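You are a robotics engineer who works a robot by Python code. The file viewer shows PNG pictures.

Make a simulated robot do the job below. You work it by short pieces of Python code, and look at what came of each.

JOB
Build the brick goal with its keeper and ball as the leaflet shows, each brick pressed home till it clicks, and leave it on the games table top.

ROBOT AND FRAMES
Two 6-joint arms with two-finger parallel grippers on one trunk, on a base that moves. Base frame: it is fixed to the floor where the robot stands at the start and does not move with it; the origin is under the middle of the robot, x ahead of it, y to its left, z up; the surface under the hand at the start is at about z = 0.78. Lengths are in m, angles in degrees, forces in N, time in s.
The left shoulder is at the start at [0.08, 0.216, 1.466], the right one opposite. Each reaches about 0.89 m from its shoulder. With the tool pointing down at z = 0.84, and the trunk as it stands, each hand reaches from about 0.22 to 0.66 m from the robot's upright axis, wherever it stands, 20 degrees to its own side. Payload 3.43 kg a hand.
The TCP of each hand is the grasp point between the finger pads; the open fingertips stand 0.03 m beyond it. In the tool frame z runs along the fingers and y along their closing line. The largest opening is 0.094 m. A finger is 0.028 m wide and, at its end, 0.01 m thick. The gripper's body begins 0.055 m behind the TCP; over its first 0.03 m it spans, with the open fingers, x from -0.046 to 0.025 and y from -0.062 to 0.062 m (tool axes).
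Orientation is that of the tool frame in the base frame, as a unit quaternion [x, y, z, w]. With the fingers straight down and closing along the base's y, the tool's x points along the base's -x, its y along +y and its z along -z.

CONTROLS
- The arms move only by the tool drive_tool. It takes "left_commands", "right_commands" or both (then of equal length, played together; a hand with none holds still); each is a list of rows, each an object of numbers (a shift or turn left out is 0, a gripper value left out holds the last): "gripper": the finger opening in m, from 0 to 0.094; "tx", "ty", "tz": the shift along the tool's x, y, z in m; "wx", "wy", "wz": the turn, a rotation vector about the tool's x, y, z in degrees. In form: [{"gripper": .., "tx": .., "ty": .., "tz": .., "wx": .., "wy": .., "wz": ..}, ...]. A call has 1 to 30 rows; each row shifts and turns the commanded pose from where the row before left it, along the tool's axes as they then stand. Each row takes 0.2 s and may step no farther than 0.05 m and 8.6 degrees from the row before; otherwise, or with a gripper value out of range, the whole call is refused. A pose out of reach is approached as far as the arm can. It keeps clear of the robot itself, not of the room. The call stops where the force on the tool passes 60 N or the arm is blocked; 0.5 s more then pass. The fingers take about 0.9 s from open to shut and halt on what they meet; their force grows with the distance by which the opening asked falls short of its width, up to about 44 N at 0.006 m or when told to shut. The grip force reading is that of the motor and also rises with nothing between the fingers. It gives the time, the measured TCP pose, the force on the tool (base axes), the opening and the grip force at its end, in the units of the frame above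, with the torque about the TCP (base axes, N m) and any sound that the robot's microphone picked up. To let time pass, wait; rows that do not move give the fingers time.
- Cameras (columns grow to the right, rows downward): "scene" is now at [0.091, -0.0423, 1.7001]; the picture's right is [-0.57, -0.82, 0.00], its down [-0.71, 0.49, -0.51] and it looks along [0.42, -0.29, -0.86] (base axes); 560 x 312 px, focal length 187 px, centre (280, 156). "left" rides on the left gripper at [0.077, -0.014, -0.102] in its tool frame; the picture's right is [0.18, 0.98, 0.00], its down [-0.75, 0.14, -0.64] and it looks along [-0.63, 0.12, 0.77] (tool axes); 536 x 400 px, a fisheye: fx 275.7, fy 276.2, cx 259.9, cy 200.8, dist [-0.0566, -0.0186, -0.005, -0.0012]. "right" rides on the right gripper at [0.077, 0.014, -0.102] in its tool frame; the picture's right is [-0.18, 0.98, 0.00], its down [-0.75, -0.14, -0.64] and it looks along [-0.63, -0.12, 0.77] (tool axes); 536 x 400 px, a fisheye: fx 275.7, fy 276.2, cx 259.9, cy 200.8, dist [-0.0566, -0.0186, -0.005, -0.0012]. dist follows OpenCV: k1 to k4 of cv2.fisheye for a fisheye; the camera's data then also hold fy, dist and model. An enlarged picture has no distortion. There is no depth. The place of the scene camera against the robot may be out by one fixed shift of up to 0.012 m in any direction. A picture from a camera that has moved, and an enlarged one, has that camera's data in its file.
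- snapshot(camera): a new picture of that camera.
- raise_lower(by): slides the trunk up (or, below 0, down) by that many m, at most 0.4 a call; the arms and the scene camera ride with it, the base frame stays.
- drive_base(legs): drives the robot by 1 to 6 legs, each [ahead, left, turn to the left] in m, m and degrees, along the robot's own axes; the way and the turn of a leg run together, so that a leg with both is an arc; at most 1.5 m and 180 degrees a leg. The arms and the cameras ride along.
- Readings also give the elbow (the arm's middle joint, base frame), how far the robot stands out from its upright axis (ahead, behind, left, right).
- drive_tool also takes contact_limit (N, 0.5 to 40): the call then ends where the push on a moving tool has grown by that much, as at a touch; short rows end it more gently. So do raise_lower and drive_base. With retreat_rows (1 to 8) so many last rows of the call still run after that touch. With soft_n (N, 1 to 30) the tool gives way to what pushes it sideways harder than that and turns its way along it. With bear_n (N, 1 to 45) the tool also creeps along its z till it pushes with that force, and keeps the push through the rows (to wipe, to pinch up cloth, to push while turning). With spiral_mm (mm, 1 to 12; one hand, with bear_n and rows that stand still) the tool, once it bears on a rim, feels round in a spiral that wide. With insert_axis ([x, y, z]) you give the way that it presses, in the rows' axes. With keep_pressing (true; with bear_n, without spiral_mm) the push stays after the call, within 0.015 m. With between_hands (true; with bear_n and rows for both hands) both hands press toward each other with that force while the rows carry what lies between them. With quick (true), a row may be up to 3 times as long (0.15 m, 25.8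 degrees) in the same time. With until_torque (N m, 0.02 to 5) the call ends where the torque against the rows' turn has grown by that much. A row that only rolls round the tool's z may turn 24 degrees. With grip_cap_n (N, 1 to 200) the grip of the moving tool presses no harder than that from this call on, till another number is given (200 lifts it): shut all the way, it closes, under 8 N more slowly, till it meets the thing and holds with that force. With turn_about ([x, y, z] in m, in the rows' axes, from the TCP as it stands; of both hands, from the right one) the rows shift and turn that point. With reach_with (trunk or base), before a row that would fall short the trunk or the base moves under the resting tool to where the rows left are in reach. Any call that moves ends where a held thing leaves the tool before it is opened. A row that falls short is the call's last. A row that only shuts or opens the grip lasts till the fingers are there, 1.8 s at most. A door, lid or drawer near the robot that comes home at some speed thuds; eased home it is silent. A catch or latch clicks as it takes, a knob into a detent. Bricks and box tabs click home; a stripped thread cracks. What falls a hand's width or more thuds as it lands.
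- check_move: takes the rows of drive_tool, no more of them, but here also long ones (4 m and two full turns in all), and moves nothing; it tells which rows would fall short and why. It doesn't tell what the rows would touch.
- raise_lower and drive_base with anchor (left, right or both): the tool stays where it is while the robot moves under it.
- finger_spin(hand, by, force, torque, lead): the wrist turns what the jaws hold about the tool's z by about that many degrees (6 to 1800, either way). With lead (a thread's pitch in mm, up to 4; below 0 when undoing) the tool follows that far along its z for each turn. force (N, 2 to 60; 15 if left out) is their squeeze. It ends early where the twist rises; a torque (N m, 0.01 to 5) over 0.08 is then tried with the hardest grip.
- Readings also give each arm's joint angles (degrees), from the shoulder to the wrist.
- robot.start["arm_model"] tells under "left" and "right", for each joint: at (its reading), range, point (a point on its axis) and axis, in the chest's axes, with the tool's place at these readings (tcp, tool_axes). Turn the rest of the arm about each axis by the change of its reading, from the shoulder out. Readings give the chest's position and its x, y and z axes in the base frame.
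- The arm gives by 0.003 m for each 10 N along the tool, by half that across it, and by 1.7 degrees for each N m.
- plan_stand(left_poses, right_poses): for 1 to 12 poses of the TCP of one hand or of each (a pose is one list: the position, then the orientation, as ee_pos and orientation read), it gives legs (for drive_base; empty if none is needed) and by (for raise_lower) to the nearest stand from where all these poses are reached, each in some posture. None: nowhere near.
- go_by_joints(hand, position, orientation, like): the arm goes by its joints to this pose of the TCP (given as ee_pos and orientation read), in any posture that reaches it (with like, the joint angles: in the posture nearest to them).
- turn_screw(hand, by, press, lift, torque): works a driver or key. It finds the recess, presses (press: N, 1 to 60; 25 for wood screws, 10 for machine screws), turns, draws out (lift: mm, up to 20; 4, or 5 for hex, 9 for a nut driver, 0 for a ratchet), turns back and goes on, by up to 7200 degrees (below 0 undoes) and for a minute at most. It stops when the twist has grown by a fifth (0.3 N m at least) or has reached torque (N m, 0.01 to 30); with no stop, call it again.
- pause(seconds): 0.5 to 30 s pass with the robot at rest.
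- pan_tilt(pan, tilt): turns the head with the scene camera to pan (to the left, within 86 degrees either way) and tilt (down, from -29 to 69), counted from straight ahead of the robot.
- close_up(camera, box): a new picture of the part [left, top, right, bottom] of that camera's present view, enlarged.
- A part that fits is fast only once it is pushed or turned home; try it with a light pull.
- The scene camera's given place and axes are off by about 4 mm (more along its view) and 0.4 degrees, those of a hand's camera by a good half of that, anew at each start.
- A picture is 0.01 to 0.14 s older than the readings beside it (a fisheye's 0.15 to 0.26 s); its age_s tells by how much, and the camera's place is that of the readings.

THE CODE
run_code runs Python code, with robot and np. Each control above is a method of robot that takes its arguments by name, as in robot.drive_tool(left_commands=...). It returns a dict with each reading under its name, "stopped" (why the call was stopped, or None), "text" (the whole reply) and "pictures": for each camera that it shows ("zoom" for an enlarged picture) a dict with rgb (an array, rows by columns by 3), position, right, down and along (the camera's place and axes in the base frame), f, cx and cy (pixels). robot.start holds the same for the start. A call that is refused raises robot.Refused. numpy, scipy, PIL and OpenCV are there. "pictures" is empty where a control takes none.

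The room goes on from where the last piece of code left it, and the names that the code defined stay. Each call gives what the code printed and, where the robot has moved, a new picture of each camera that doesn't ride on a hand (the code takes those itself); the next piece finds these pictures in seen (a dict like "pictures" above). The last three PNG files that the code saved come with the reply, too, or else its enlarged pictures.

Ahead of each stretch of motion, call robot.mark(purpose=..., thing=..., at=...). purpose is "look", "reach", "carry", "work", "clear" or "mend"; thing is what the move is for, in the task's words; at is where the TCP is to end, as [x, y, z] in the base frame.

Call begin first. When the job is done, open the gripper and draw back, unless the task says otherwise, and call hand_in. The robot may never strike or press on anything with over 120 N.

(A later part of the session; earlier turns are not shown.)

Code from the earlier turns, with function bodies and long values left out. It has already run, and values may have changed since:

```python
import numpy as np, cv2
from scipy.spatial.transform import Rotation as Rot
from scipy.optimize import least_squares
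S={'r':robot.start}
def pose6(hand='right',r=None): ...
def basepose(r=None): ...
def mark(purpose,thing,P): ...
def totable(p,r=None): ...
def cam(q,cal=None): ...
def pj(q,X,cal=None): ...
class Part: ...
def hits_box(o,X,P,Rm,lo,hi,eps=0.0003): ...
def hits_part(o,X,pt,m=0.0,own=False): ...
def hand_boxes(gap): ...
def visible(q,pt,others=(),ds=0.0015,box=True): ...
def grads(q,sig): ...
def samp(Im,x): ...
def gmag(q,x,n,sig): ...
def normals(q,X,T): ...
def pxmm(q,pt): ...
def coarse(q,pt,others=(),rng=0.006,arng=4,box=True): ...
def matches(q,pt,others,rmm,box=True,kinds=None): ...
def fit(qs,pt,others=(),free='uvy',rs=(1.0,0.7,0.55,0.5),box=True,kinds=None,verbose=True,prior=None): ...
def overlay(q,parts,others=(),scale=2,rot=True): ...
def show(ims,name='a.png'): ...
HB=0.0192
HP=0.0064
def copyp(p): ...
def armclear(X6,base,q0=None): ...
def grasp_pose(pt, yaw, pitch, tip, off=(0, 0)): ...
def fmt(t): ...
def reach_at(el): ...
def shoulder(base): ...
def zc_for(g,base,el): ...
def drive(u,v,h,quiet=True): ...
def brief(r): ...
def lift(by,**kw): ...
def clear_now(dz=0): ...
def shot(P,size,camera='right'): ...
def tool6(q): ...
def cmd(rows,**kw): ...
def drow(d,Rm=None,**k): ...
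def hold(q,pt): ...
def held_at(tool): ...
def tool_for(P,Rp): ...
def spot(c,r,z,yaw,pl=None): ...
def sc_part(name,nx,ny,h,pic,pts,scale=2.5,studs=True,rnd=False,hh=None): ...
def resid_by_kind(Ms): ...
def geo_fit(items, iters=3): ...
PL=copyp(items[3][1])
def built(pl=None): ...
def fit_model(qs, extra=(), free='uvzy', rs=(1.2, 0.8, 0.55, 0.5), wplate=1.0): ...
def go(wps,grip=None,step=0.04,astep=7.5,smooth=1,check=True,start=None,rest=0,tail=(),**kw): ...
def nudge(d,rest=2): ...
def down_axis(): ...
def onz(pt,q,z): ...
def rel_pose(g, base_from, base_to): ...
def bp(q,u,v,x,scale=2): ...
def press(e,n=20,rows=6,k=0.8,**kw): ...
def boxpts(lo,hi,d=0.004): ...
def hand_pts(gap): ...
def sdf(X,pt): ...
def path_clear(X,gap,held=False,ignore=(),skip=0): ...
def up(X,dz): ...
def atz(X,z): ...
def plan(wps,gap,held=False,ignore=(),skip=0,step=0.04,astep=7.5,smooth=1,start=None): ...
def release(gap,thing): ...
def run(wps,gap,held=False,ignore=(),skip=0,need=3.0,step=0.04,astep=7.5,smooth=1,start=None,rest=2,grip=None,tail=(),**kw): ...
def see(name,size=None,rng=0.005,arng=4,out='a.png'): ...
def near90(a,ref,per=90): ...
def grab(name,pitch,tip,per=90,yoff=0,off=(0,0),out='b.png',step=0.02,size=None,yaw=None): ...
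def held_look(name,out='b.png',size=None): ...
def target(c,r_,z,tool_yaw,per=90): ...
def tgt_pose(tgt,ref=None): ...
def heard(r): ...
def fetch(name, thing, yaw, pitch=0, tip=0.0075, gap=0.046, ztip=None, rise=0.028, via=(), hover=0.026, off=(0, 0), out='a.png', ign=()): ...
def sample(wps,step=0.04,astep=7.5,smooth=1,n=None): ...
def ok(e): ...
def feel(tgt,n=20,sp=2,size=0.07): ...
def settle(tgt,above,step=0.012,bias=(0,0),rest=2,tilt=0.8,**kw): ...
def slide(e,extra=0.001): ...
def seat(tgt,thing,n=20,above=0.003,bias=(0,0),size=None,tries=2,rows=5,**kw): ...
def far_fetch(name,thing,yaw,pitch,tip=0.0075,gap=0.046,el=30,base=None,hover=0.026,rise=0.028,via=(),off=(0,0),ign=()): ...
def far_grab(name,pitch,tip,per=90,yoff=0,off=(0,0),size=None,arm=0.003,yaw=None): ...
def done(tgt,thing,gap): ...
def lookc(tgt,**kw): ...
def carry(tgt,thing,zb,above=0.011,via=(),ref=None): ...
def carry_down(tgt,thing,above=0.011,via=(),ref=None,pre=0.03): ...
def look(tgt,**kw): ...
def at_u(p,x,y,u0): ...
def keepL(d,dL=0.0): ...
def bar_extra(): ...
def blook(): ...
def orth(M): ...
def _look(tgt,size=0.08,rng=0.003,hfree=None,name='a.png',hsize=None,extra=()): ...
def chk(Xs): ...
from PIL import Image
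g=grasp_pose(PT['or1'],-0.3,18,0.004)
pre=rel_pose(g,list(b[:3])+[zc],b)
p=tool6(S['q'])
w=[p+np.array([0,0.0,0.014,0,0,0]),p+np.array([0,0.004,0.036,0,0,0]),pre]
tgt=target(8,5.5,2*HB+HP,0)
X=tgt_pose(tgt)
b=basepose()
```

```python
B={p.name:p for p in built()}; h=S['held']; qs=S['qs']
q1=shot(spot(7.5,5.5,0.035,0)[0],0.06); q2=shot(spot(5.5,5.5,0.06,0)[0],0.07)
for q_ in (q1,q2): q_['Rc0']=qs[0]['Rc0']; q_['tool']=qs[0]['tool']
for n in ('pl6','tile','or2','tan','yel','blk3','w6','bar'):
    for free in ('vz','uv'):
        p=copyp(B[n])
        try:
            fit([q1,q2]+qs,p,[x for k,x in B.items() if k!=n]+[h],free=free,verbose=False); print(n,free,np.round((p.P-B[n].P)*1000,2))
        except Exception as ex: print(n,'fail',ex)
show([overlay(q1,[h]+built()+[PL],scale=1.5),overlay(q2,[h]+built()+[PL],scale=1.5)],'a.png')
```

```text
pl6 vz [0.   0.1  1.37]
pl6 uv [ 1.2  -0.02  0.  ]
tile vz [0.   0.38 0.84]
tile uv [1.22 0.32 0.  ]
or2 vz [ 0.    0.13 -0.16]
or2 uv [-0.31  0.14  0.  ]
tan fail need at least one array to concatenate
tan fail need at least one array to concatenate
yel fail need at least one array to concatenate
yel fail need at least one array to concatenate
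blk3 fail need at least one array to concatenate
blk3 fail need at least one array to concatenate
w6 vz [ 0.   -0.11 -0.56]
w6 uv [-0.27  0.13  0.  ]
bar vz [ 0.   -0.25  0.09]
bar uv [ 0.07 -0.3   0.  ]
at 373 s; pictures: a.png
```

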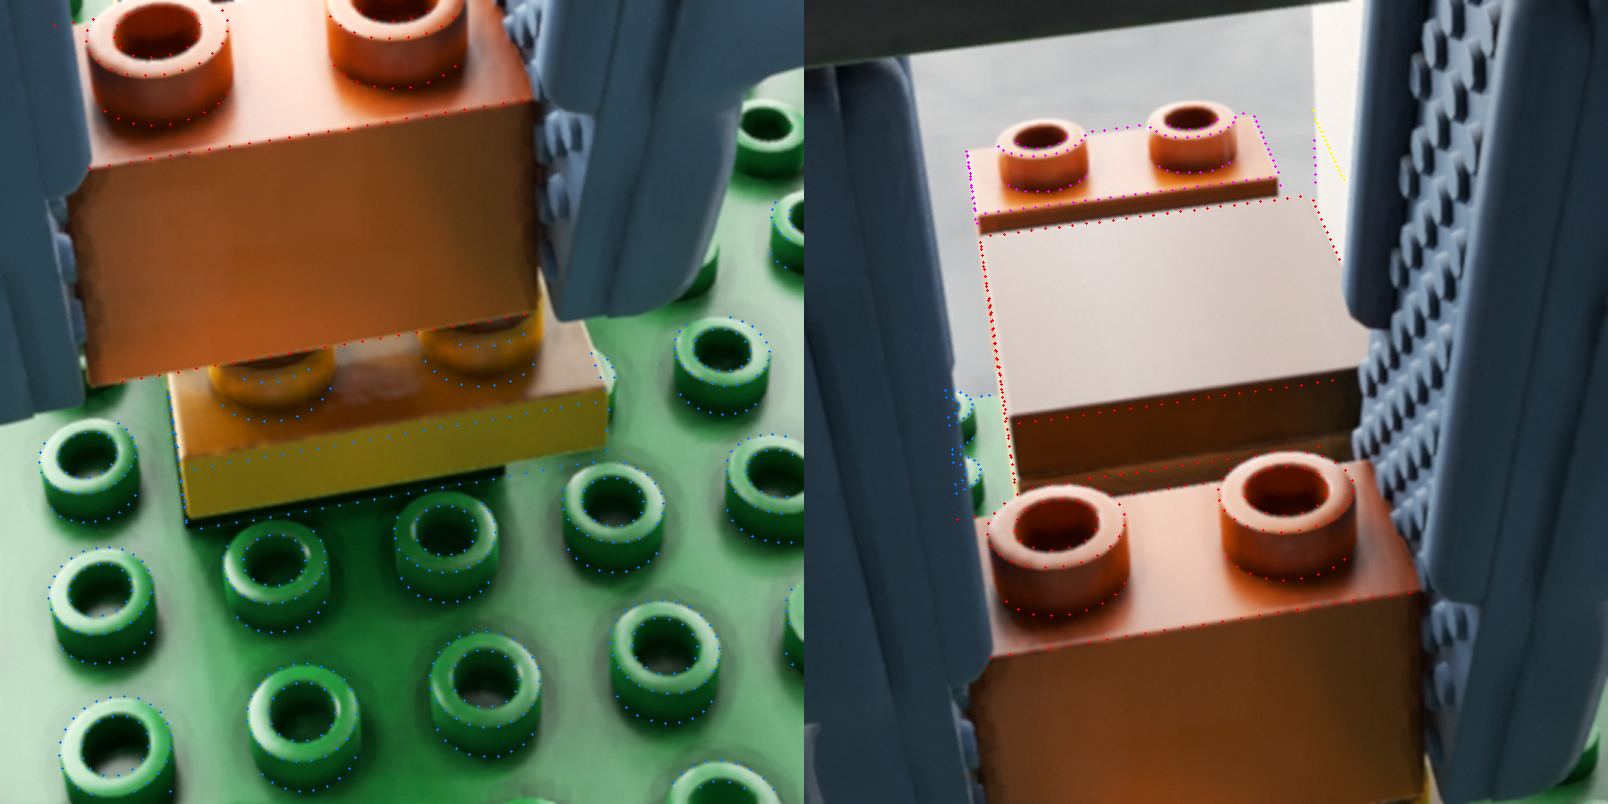

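```python
def fit_group(qs,names,extra=(),free='uvzrpy',rs=(1.8,1.2,0.8,0.55,0.5),c0=None):
    B={p.name:p for p in built()}; grp=[B[n] for n in names]; ix=['uvzrpy'.index(c) for c in free]
    c0=spot(5.5,5.5,2*HB,0)[0] if c0 is None else c0; Rt=np.eye(3); tt=np.zeros(3)
    for rmm in rs:
        Ms=[]
        for p in grp:
            for q_ in qs:
                m=matches(q_,p,list(B.values())+list(extra),rmm)
                if m and len(m['K']): m['X']=m['Xl']@p.R.T+p.P; Ms.append(m)
        cc=c0+tt
        def tf(x):
            d=np.zeros(6); d[ix]=x; return Rot.from_rotvec(np.radians(d[3:])).as_matrix(),d[:3]/1000
        def res(x):
            Rm,t=tf(x); return np.concatenate([((pj(m['q'],(m['X']-cc)@Rm.T+cc+t)-m['x'])*m['n']).sum(1)/m['k']*m['w'] for m in Ms])
        s=least_squares(res,np.zeros(len(ix)),loss='cauchy',f_scale=0.15); Rm,t=tf(s.x)
        for p in grp: p.P=Rm@(p.P-cc)+cc+t; p.R=Rm@p.R
        Rt=Rm@Rt; tt=tt+t
    print(names,'shift mm',np.round(tt*1000,2),'rot',np.round(Rot.from_matrix(Rt).as_rotvec(degrees=True),2),'n',len(s.fun),'med %.2f'%np.median(np.abs(s.fun)))
    return B,Rt,tt
B2,Rt,tt=fit_group([q1,q2],['pl6','tan','tile','or2'],[h],free='uvzp')
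B3,_,_=fit_group([q1,q2],['pl6','tan','tile','or2'],[h])
show([overlay(q1,[h]+list(B2.values()),scale=1.5),overlay(q2,[h]+list(B2.values()),scale=1.5)],'a.png')
```

```text
['pl6', 'tan', 'tile', 'or2'] shift mm [0.31 0.04 0.05] rot [0.   1.02 0.  ] n 379 med 0.09
['pl6', 'tan', 'tile', 'or2'] shift mm [ 0.29 -0.07  0.07] rot [-0.36  1.02 -0.04] n 376 med 0.08
at 373 s; pictures: a.png
```

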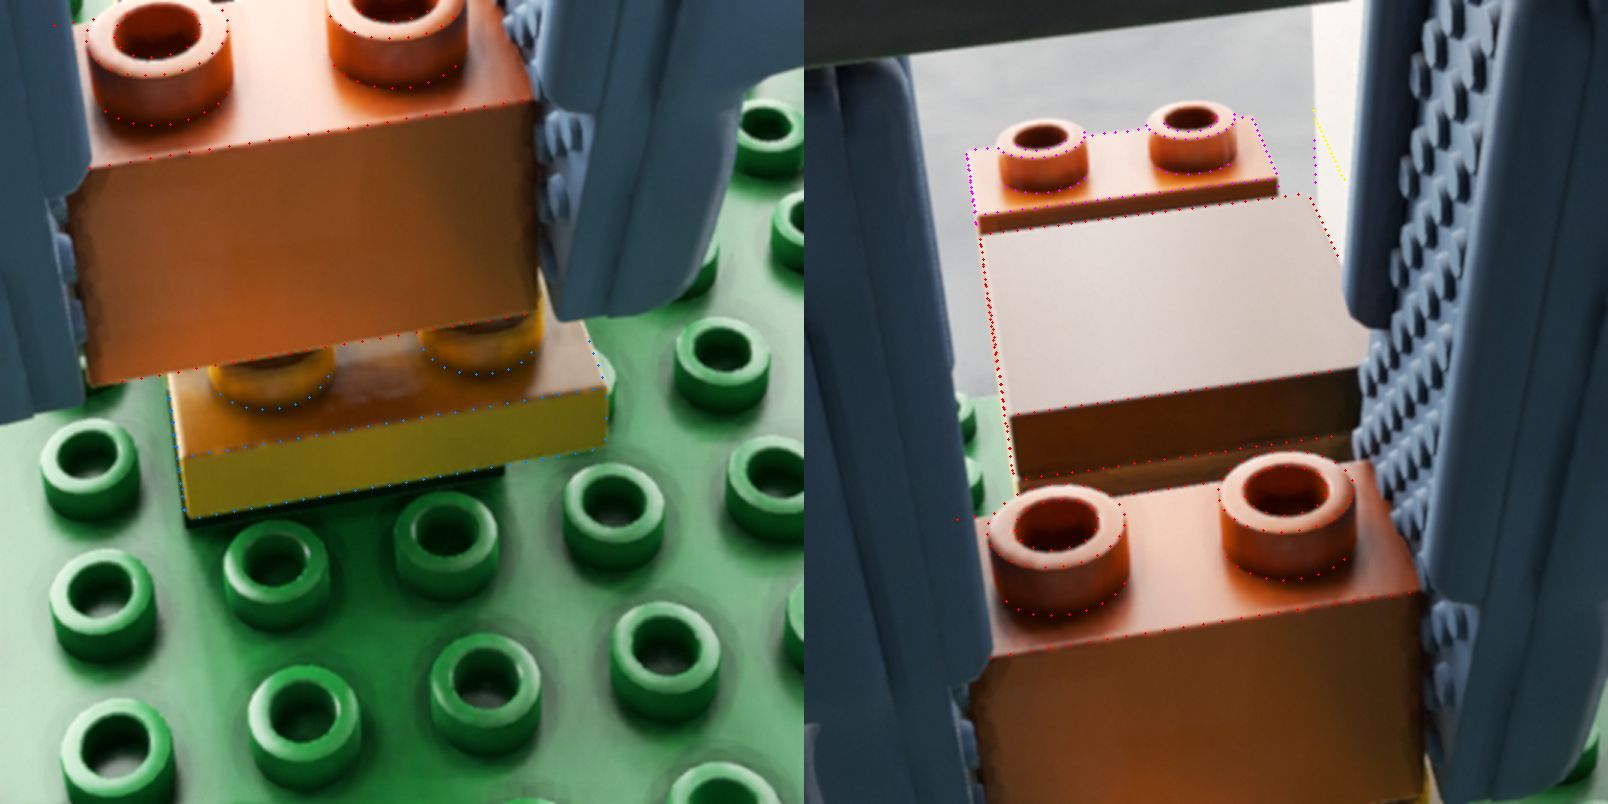

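```python
mark('work','second orange 1x2 brick (glove)',tgt_pose(tgt))
settle(tgt,0.0036,bias=(0.0006,0),step=0.004,rest=3)
e,a=look(tgt,size=0.07,name='c.png'); print(S['r'].get('right_mean force'))
```

```text
t 374.8 hand [ 0.7212 -0.3658  0.8721  0.5394 18.4053 -0.3206] F [-0.0221 -0.2225  0.1   ] gap 0.0306 grip 43.5 zc 1.3155 q [ 88.2   1.4 115.6  -0.3 -98.6   0.2] stops so far: 2
plate [ 766.11 -381.67  780.41] ypr [-0.13  0.    0.  ] n 3370/3959 med 0.12
plate [ 766.2  -381.57  780.29] ypr [-0.05 -0.04  0.23] n 3367/3968 med 0.11
or1 [ 726.2  -366.    837.66] ypr [-89.97  -0.45  -0.1 ] n 158/178 med 0.03 mm
held in tool [ 4.49  0.03 35.19]
OFFSET mm [0.1  0.21 6.17] deg [-0.45  0.1   0.08]
   corrected [-0.19  0.24  6.44]
[0.08, 0.37, -0.39]
at 375 s; pictures: scene, c.png
```

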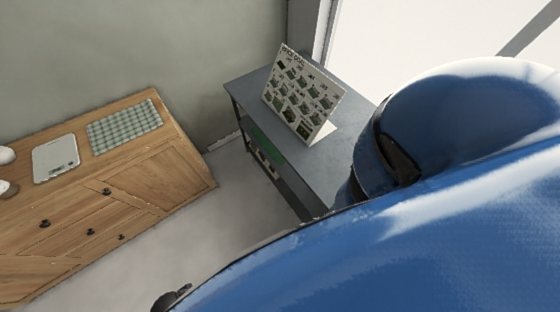

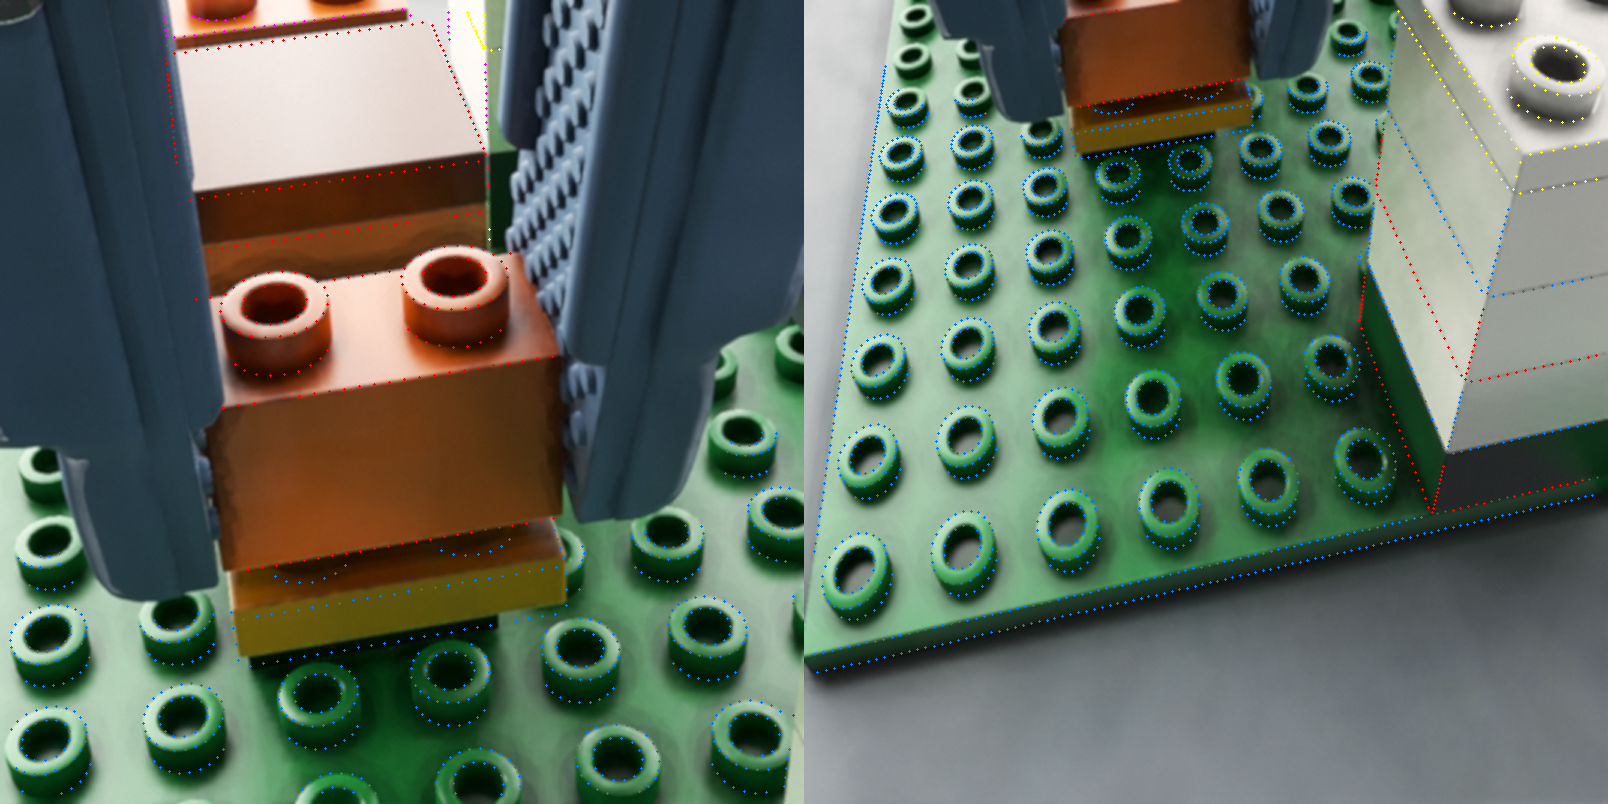

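```python
nudge([0.0001,-0.0002,-0.0027],rest=3)
e,a=look(tgt,size=0.07,name='c.png'); print(S['r'].get('right_mean force'))
```

```text
t 375.7 hand [ 0.7207 -0.3663  0.8698  0.5394 18.4053 -0.3206] F [0.6845 1.0107 0.8   ] gap 0.0306 grip 44.5 zc 1.3155 q [ 88.2   1.3 115.3  -0.3 -98.2   0.2] stops so far: 2
plate [ 768.03 -381.5   779.85] ypr [-0.14  0.    0.  ] n 3517/4006 med 0.13
plate [ 768.21 -381.4   779.68] ypr [-0.07 -0.13  0.2 ] n 3404/3960 med 0.11
or1 [ 728.4  -365.94  834.61] ypr [-89.95  -0.45  -0.02] n 157/177 med 0.03 mm
held in tool [ 4.39 -0.03 35.42]
OFFSET mm [ 0.53 -0.01  3.97] deg [-0.45  0.02  0.11]
   corrected [0.23 0.02 4.23]
[0.11, -0.07, 0.68]
at 376 s; pictures: scene, c.png
```

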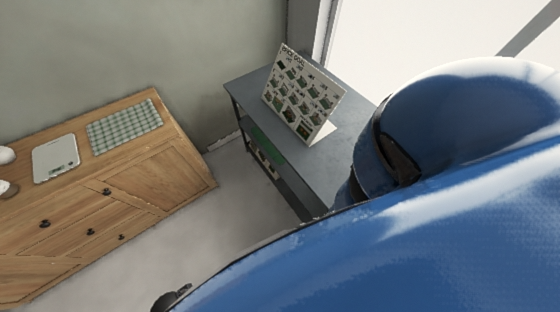

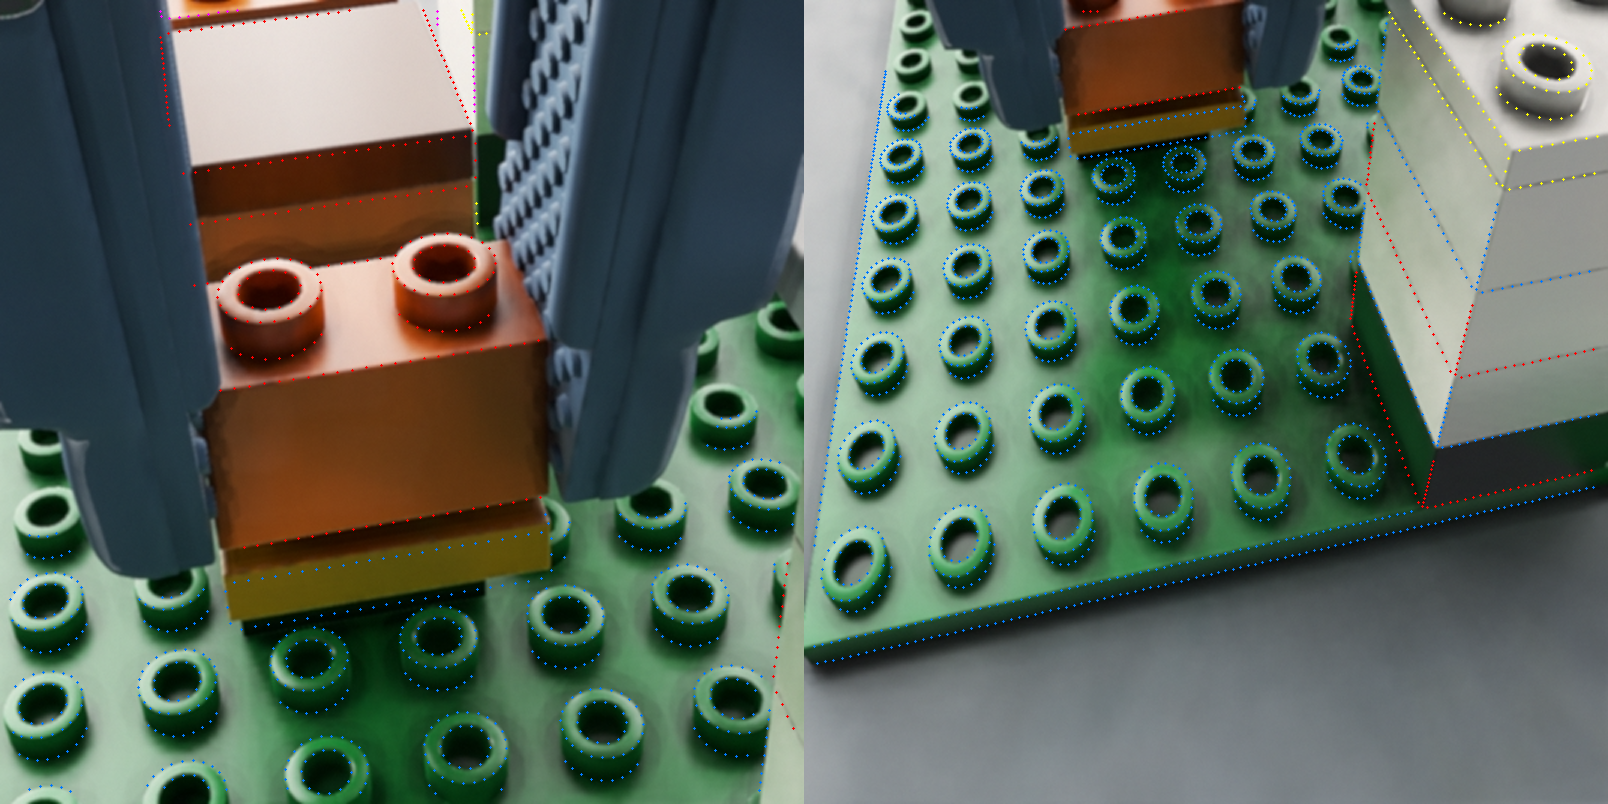

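```python
r=press([0,0,0],n=7,rows=6); S['click']='click' in heard(r)
e,a=look(tgt,size=0.07,name='c.png'); print(ok(e),r.get('right_mean force'))
```

```text
t 377.3 hand [ 0.7215 -0.366   0.8654  0.591  18.6093 -0.0597] F [0.8187 0.0985 4.5   ] gap 0.0306 grip 44.2 zc 1.3165 q [ 88.2   0.9 114.9  -0.3 -97.3   0.3] stops so far: 2
plate [ 766.18 -381.49  779.19] ypr [-0.17  0.    0.  ] n 3279/3708 med 0.13
plate [ 766.36 -381.35  779.07] ypr [-0.06 -0.16  0.28] n 3294/3720 med 0.12
or1 [ 725.96 -366.06  830.93] ypr [-89.97  -0.52  -0.  ] n 158/178 med 0.03 mm
held in tool [ 4.36  0.01 35.36]
OFFSET mm [0.04 0.03 0.96] deg [-0.52  0.    0.08]
   corrected [-0.26  0.06  1.22]
False [-0.55, -0.38, 4.25]
at 377 s; pictures: scene, c.png
```

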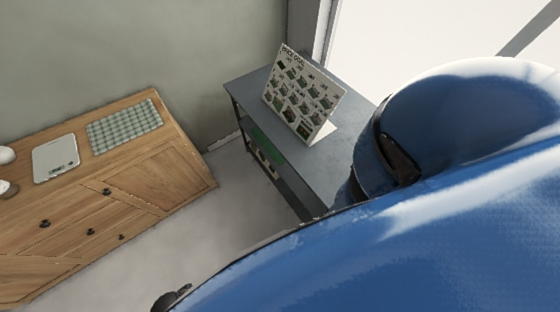

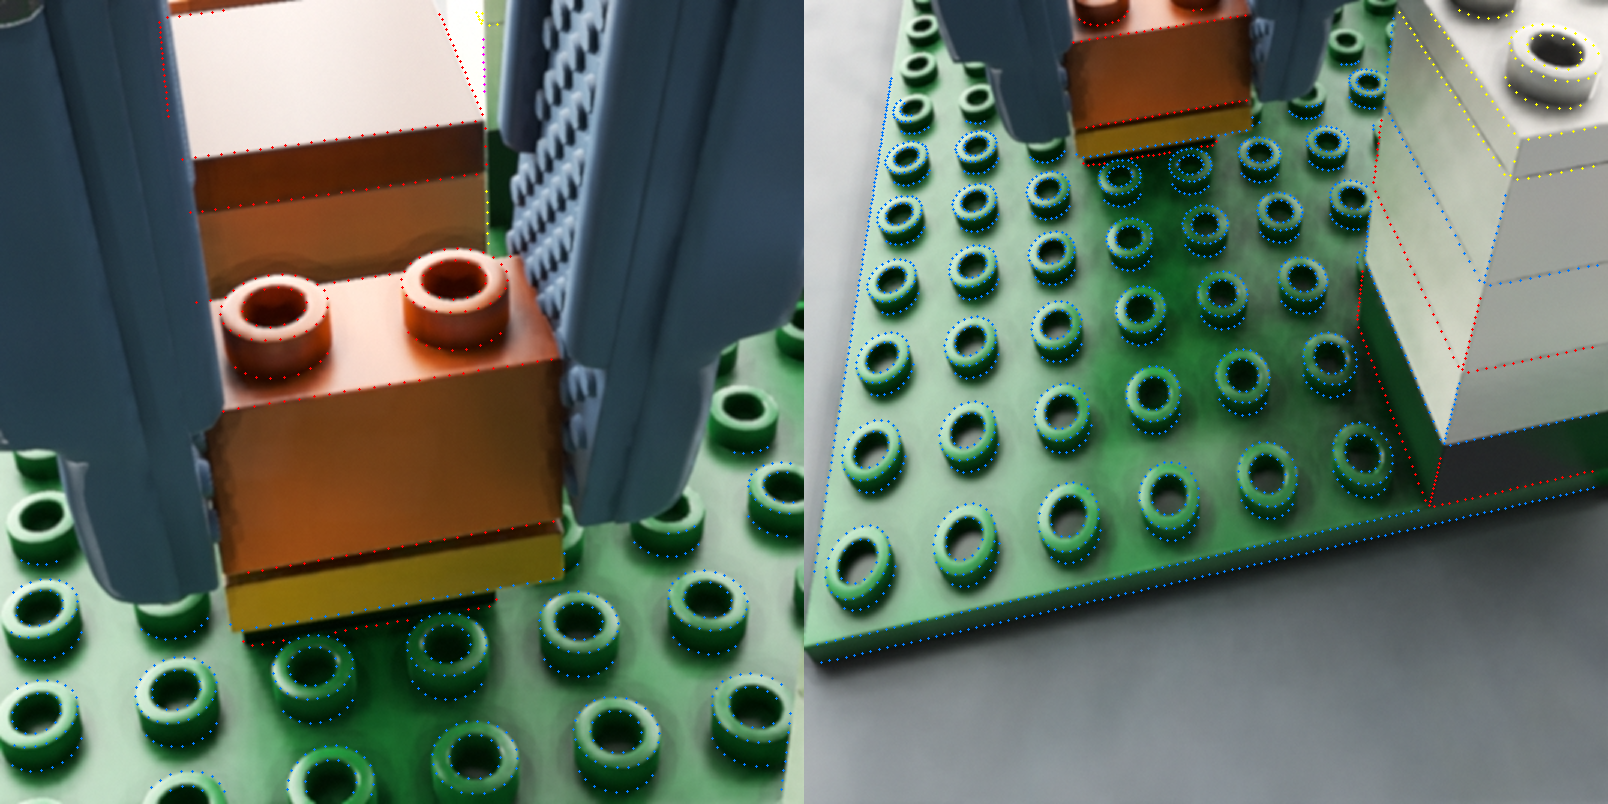

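```python
r=press([0,0,0],n=7,rows=3); S['click']='click' in heard(r)
e,a=look(tgt,size=0.07,name='c.png'); print(ok(e),r.get('right_mean force'))
```

```text
t 378.3 hand [ 0.7198 -0.3651  0.8658  0.5876 18.7206 -0.0386] F [ 0.299  -1.0633  6.3   ] gap 0.0306 grip 44.4 zc 1.3165 q [ 88.2   0.8 114.8  -0.2 -97.    0.3] heard: click stops so far: 2
plate [ 766.29 -381.63  779.37] ypr [-0.18  0.    0.  ] n 3263/3717 med 0.13
plate [ 766.54 -381.48  779.25] ypr [-0.05 -0.25  0.28] n 3295/3736 med 0.11
or1 [ 724.35 -366.02  830.68] ypr [-90.09  -0.47   0.04] n 159/177 med 0.06 mm
held in tool [ 5.45  0.15 33.75]
OFFSET mm [-1.52  0.21  0.74] deg [-0.47 -0.04 -0.04]
   corrected [-1.82  0.24  1.01]
False [-0.81, -0.62, 5.44]
at 378 s; pictures: scene, c.png
```

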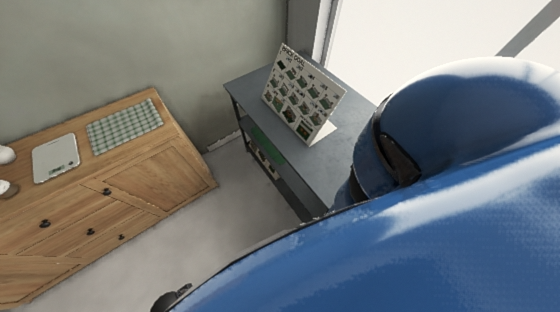

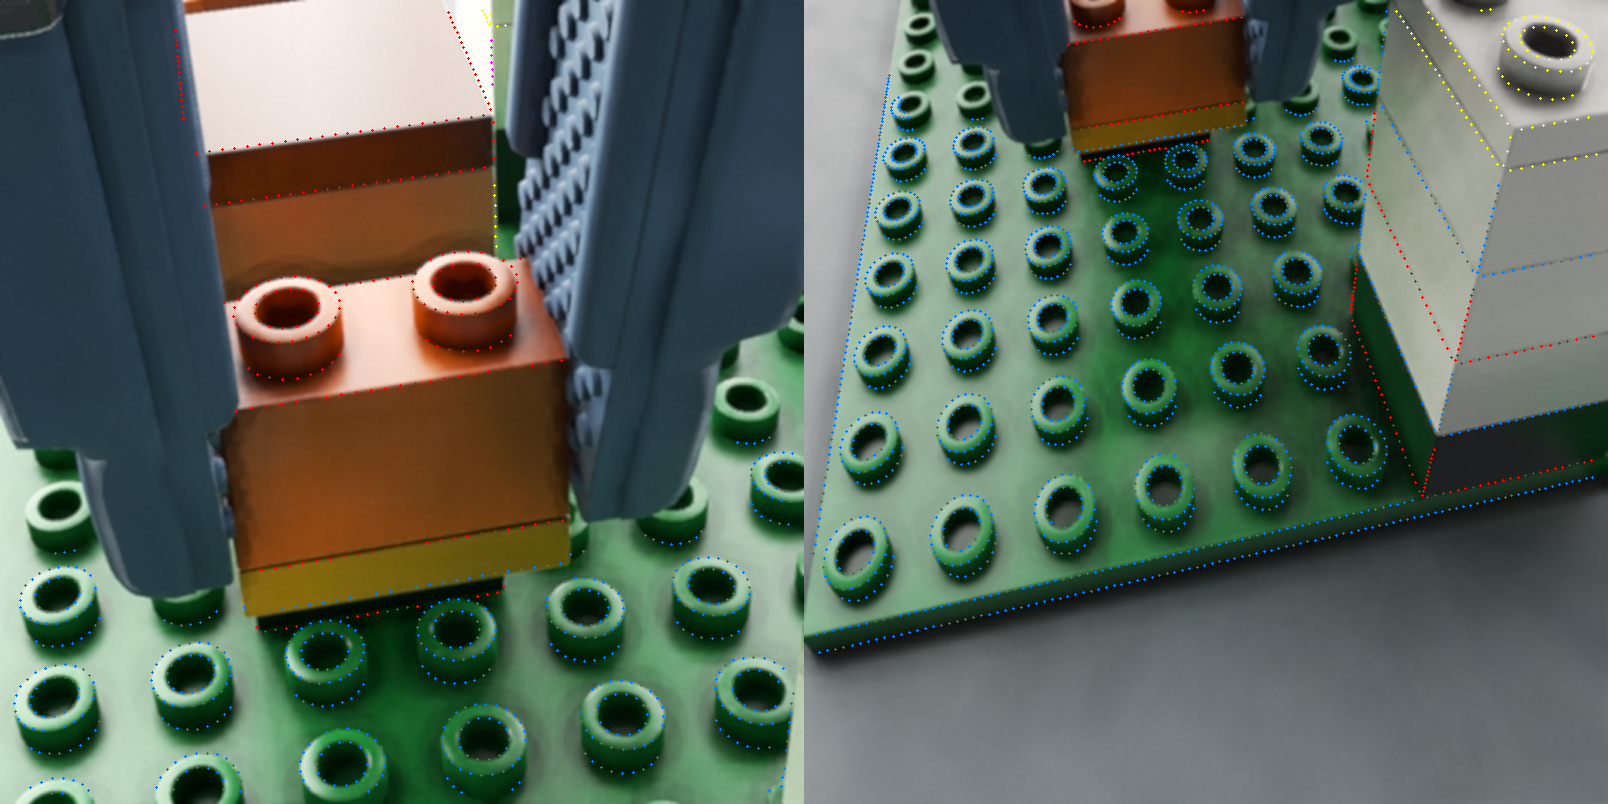

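```python
S['H']=(np.array([0.0042,0.0,0.0357]),S['H'][1]); e,a=look(tgt,size=0.07,hfree='vzy',name='c.png')
h=S['held']; qs=S['qs']
q1=shot(spot(8.5,5.5,2*HB+HP,0)[0],0.036); q2=shot(spot(6,5.5,0.06,0)[0],0.07)
for q_ in (q1,q2): q_['Rc0']=qs[0]['Rc0']; q_['tool']=qs[0]['tool']
B2,Rt,tt=fit_group([q1,q2],['pl6','tan','tile','or2'],[h],free='uvzp')
Image.fromarray(np.hstack([q1['rgb'][::-1,::-1],q2['rgb'][::-1,::-1]])).resize((1608,804),Image.LANCZOS).save('a.png')
```

```text
plate [ 766.3  -381.66  779.34] ypr [-0.19  0.    0.  ] n 3256/3699 med 0.12
plate [ 766.5  -381.52  779.24] ypr [-0.07 -0.21  0.27] n 3274/3706 med 0.12
or1 [ 726.22 -366.22  829.25] ypr [-90.02  -0.45   0.08] n 160/178 med 0.04 mm
held in tool [ 4.22 -0.07 35.74]
OFFSET mm [ 0.28 -0.   -0.76] deg [-0.45 -0.07  0.05]
   corrected [-0.02  0.03 -0.5 ]
['pl6', 'tan', 'tile', 'or2'] shift mm [-0.85  0.02 -0.34] rot [0.   0.88 0.  ] n 154 med 0.04
at 378 s; pictures: c.png, a.png
```

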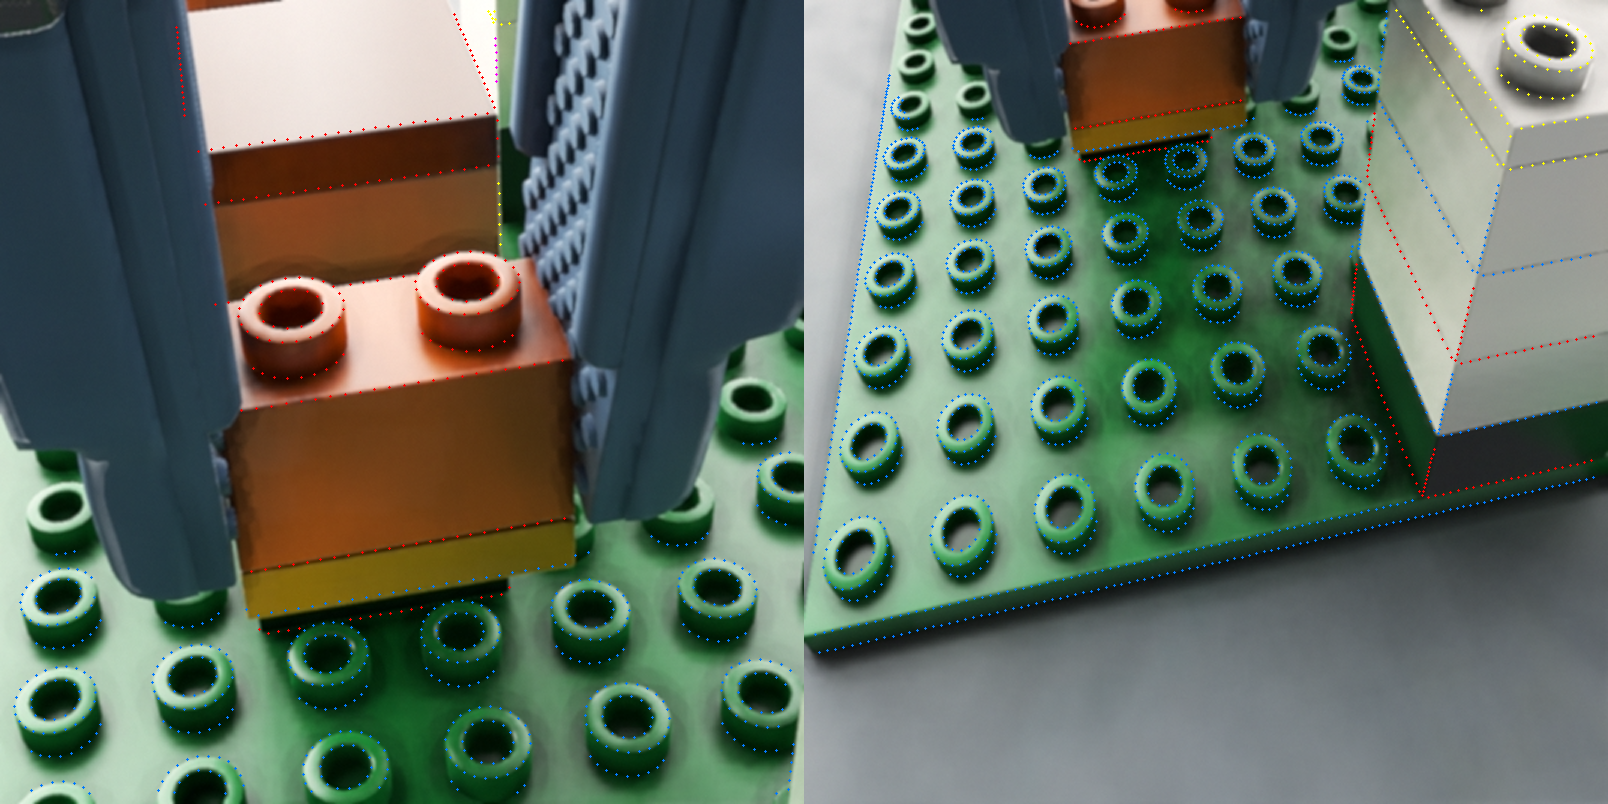

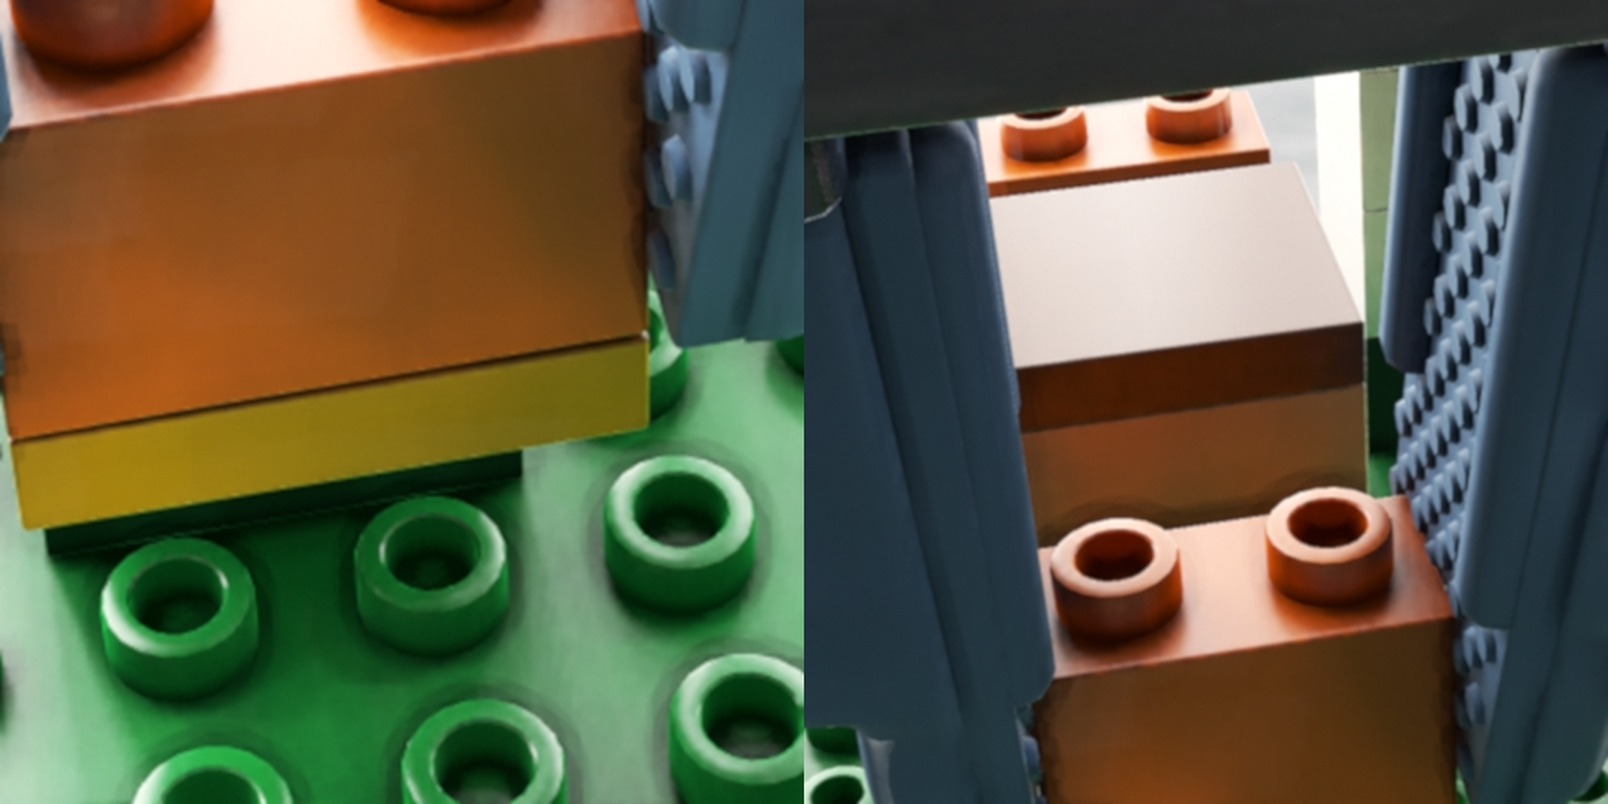

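```python
r=press([0,0,0],n=7.5,rows=3); print(r.get('right_mean force'))
e,a=look(tgt,size=0.07,hfree='vzy',name='c.png'); qs=S['qs']
q1=shot(spot(8.5,5.5,2*HB+HP,0)[0],0.036); q2=shot(spot(6,5.5,0.06,0)[0],0.07)
for q_ in (q1,q2): q_['Rc0']=qs[0]['Rc0']; q_['tool']=qs[0]['tool']
show([overlay(q1,[S['held']]+built(),scale=1.5),overlay(q2,[S['held']]+built(),scale=1.5)],'b.png')
Image.fromarray(np.hstack([q1['rgb'][::-1,::-1],q2['rgb'][::-1,::-1]])).resize((1608,804),Image.LANCZOS).save('a.png')
```

```text
t 379.3 hand [ 0.7198 -0.3651  0.8658  0.4928 18.6261 -0.1579] F [-0.2479 -1.5933  5.8   ] gap 0.0306 grip 43.9 zc 1.3165 q [ 88.1   0.9 114.8  -0.3 -97.    0.4] stops so far: 2
[-1.17, -0.66, 6.95]
plate [ 766.31 -381.62  779.34] ypr [-0.2  0.   0. ] n 3265/3711 med 0.12
plate [ 766.33 -381.51  779.24] ypr [-0.11  0.04  0.21] n 3238/3713 med 0.11
or1 [ 726.68 -366.01  829.66] ypr [-90.05  -0.36   0.29] n 159/178 med 0.05 mm
held in tool [ 4.22 -0.08 35.75]
OFFSET mm [ 0.21 -0.   -0.98] deg [-0.36 -0.29  0.06]
   corrected [-0.09  0.03 -0.72]
at 379 s; pictures: scene, c.png, b.png, a.png
```

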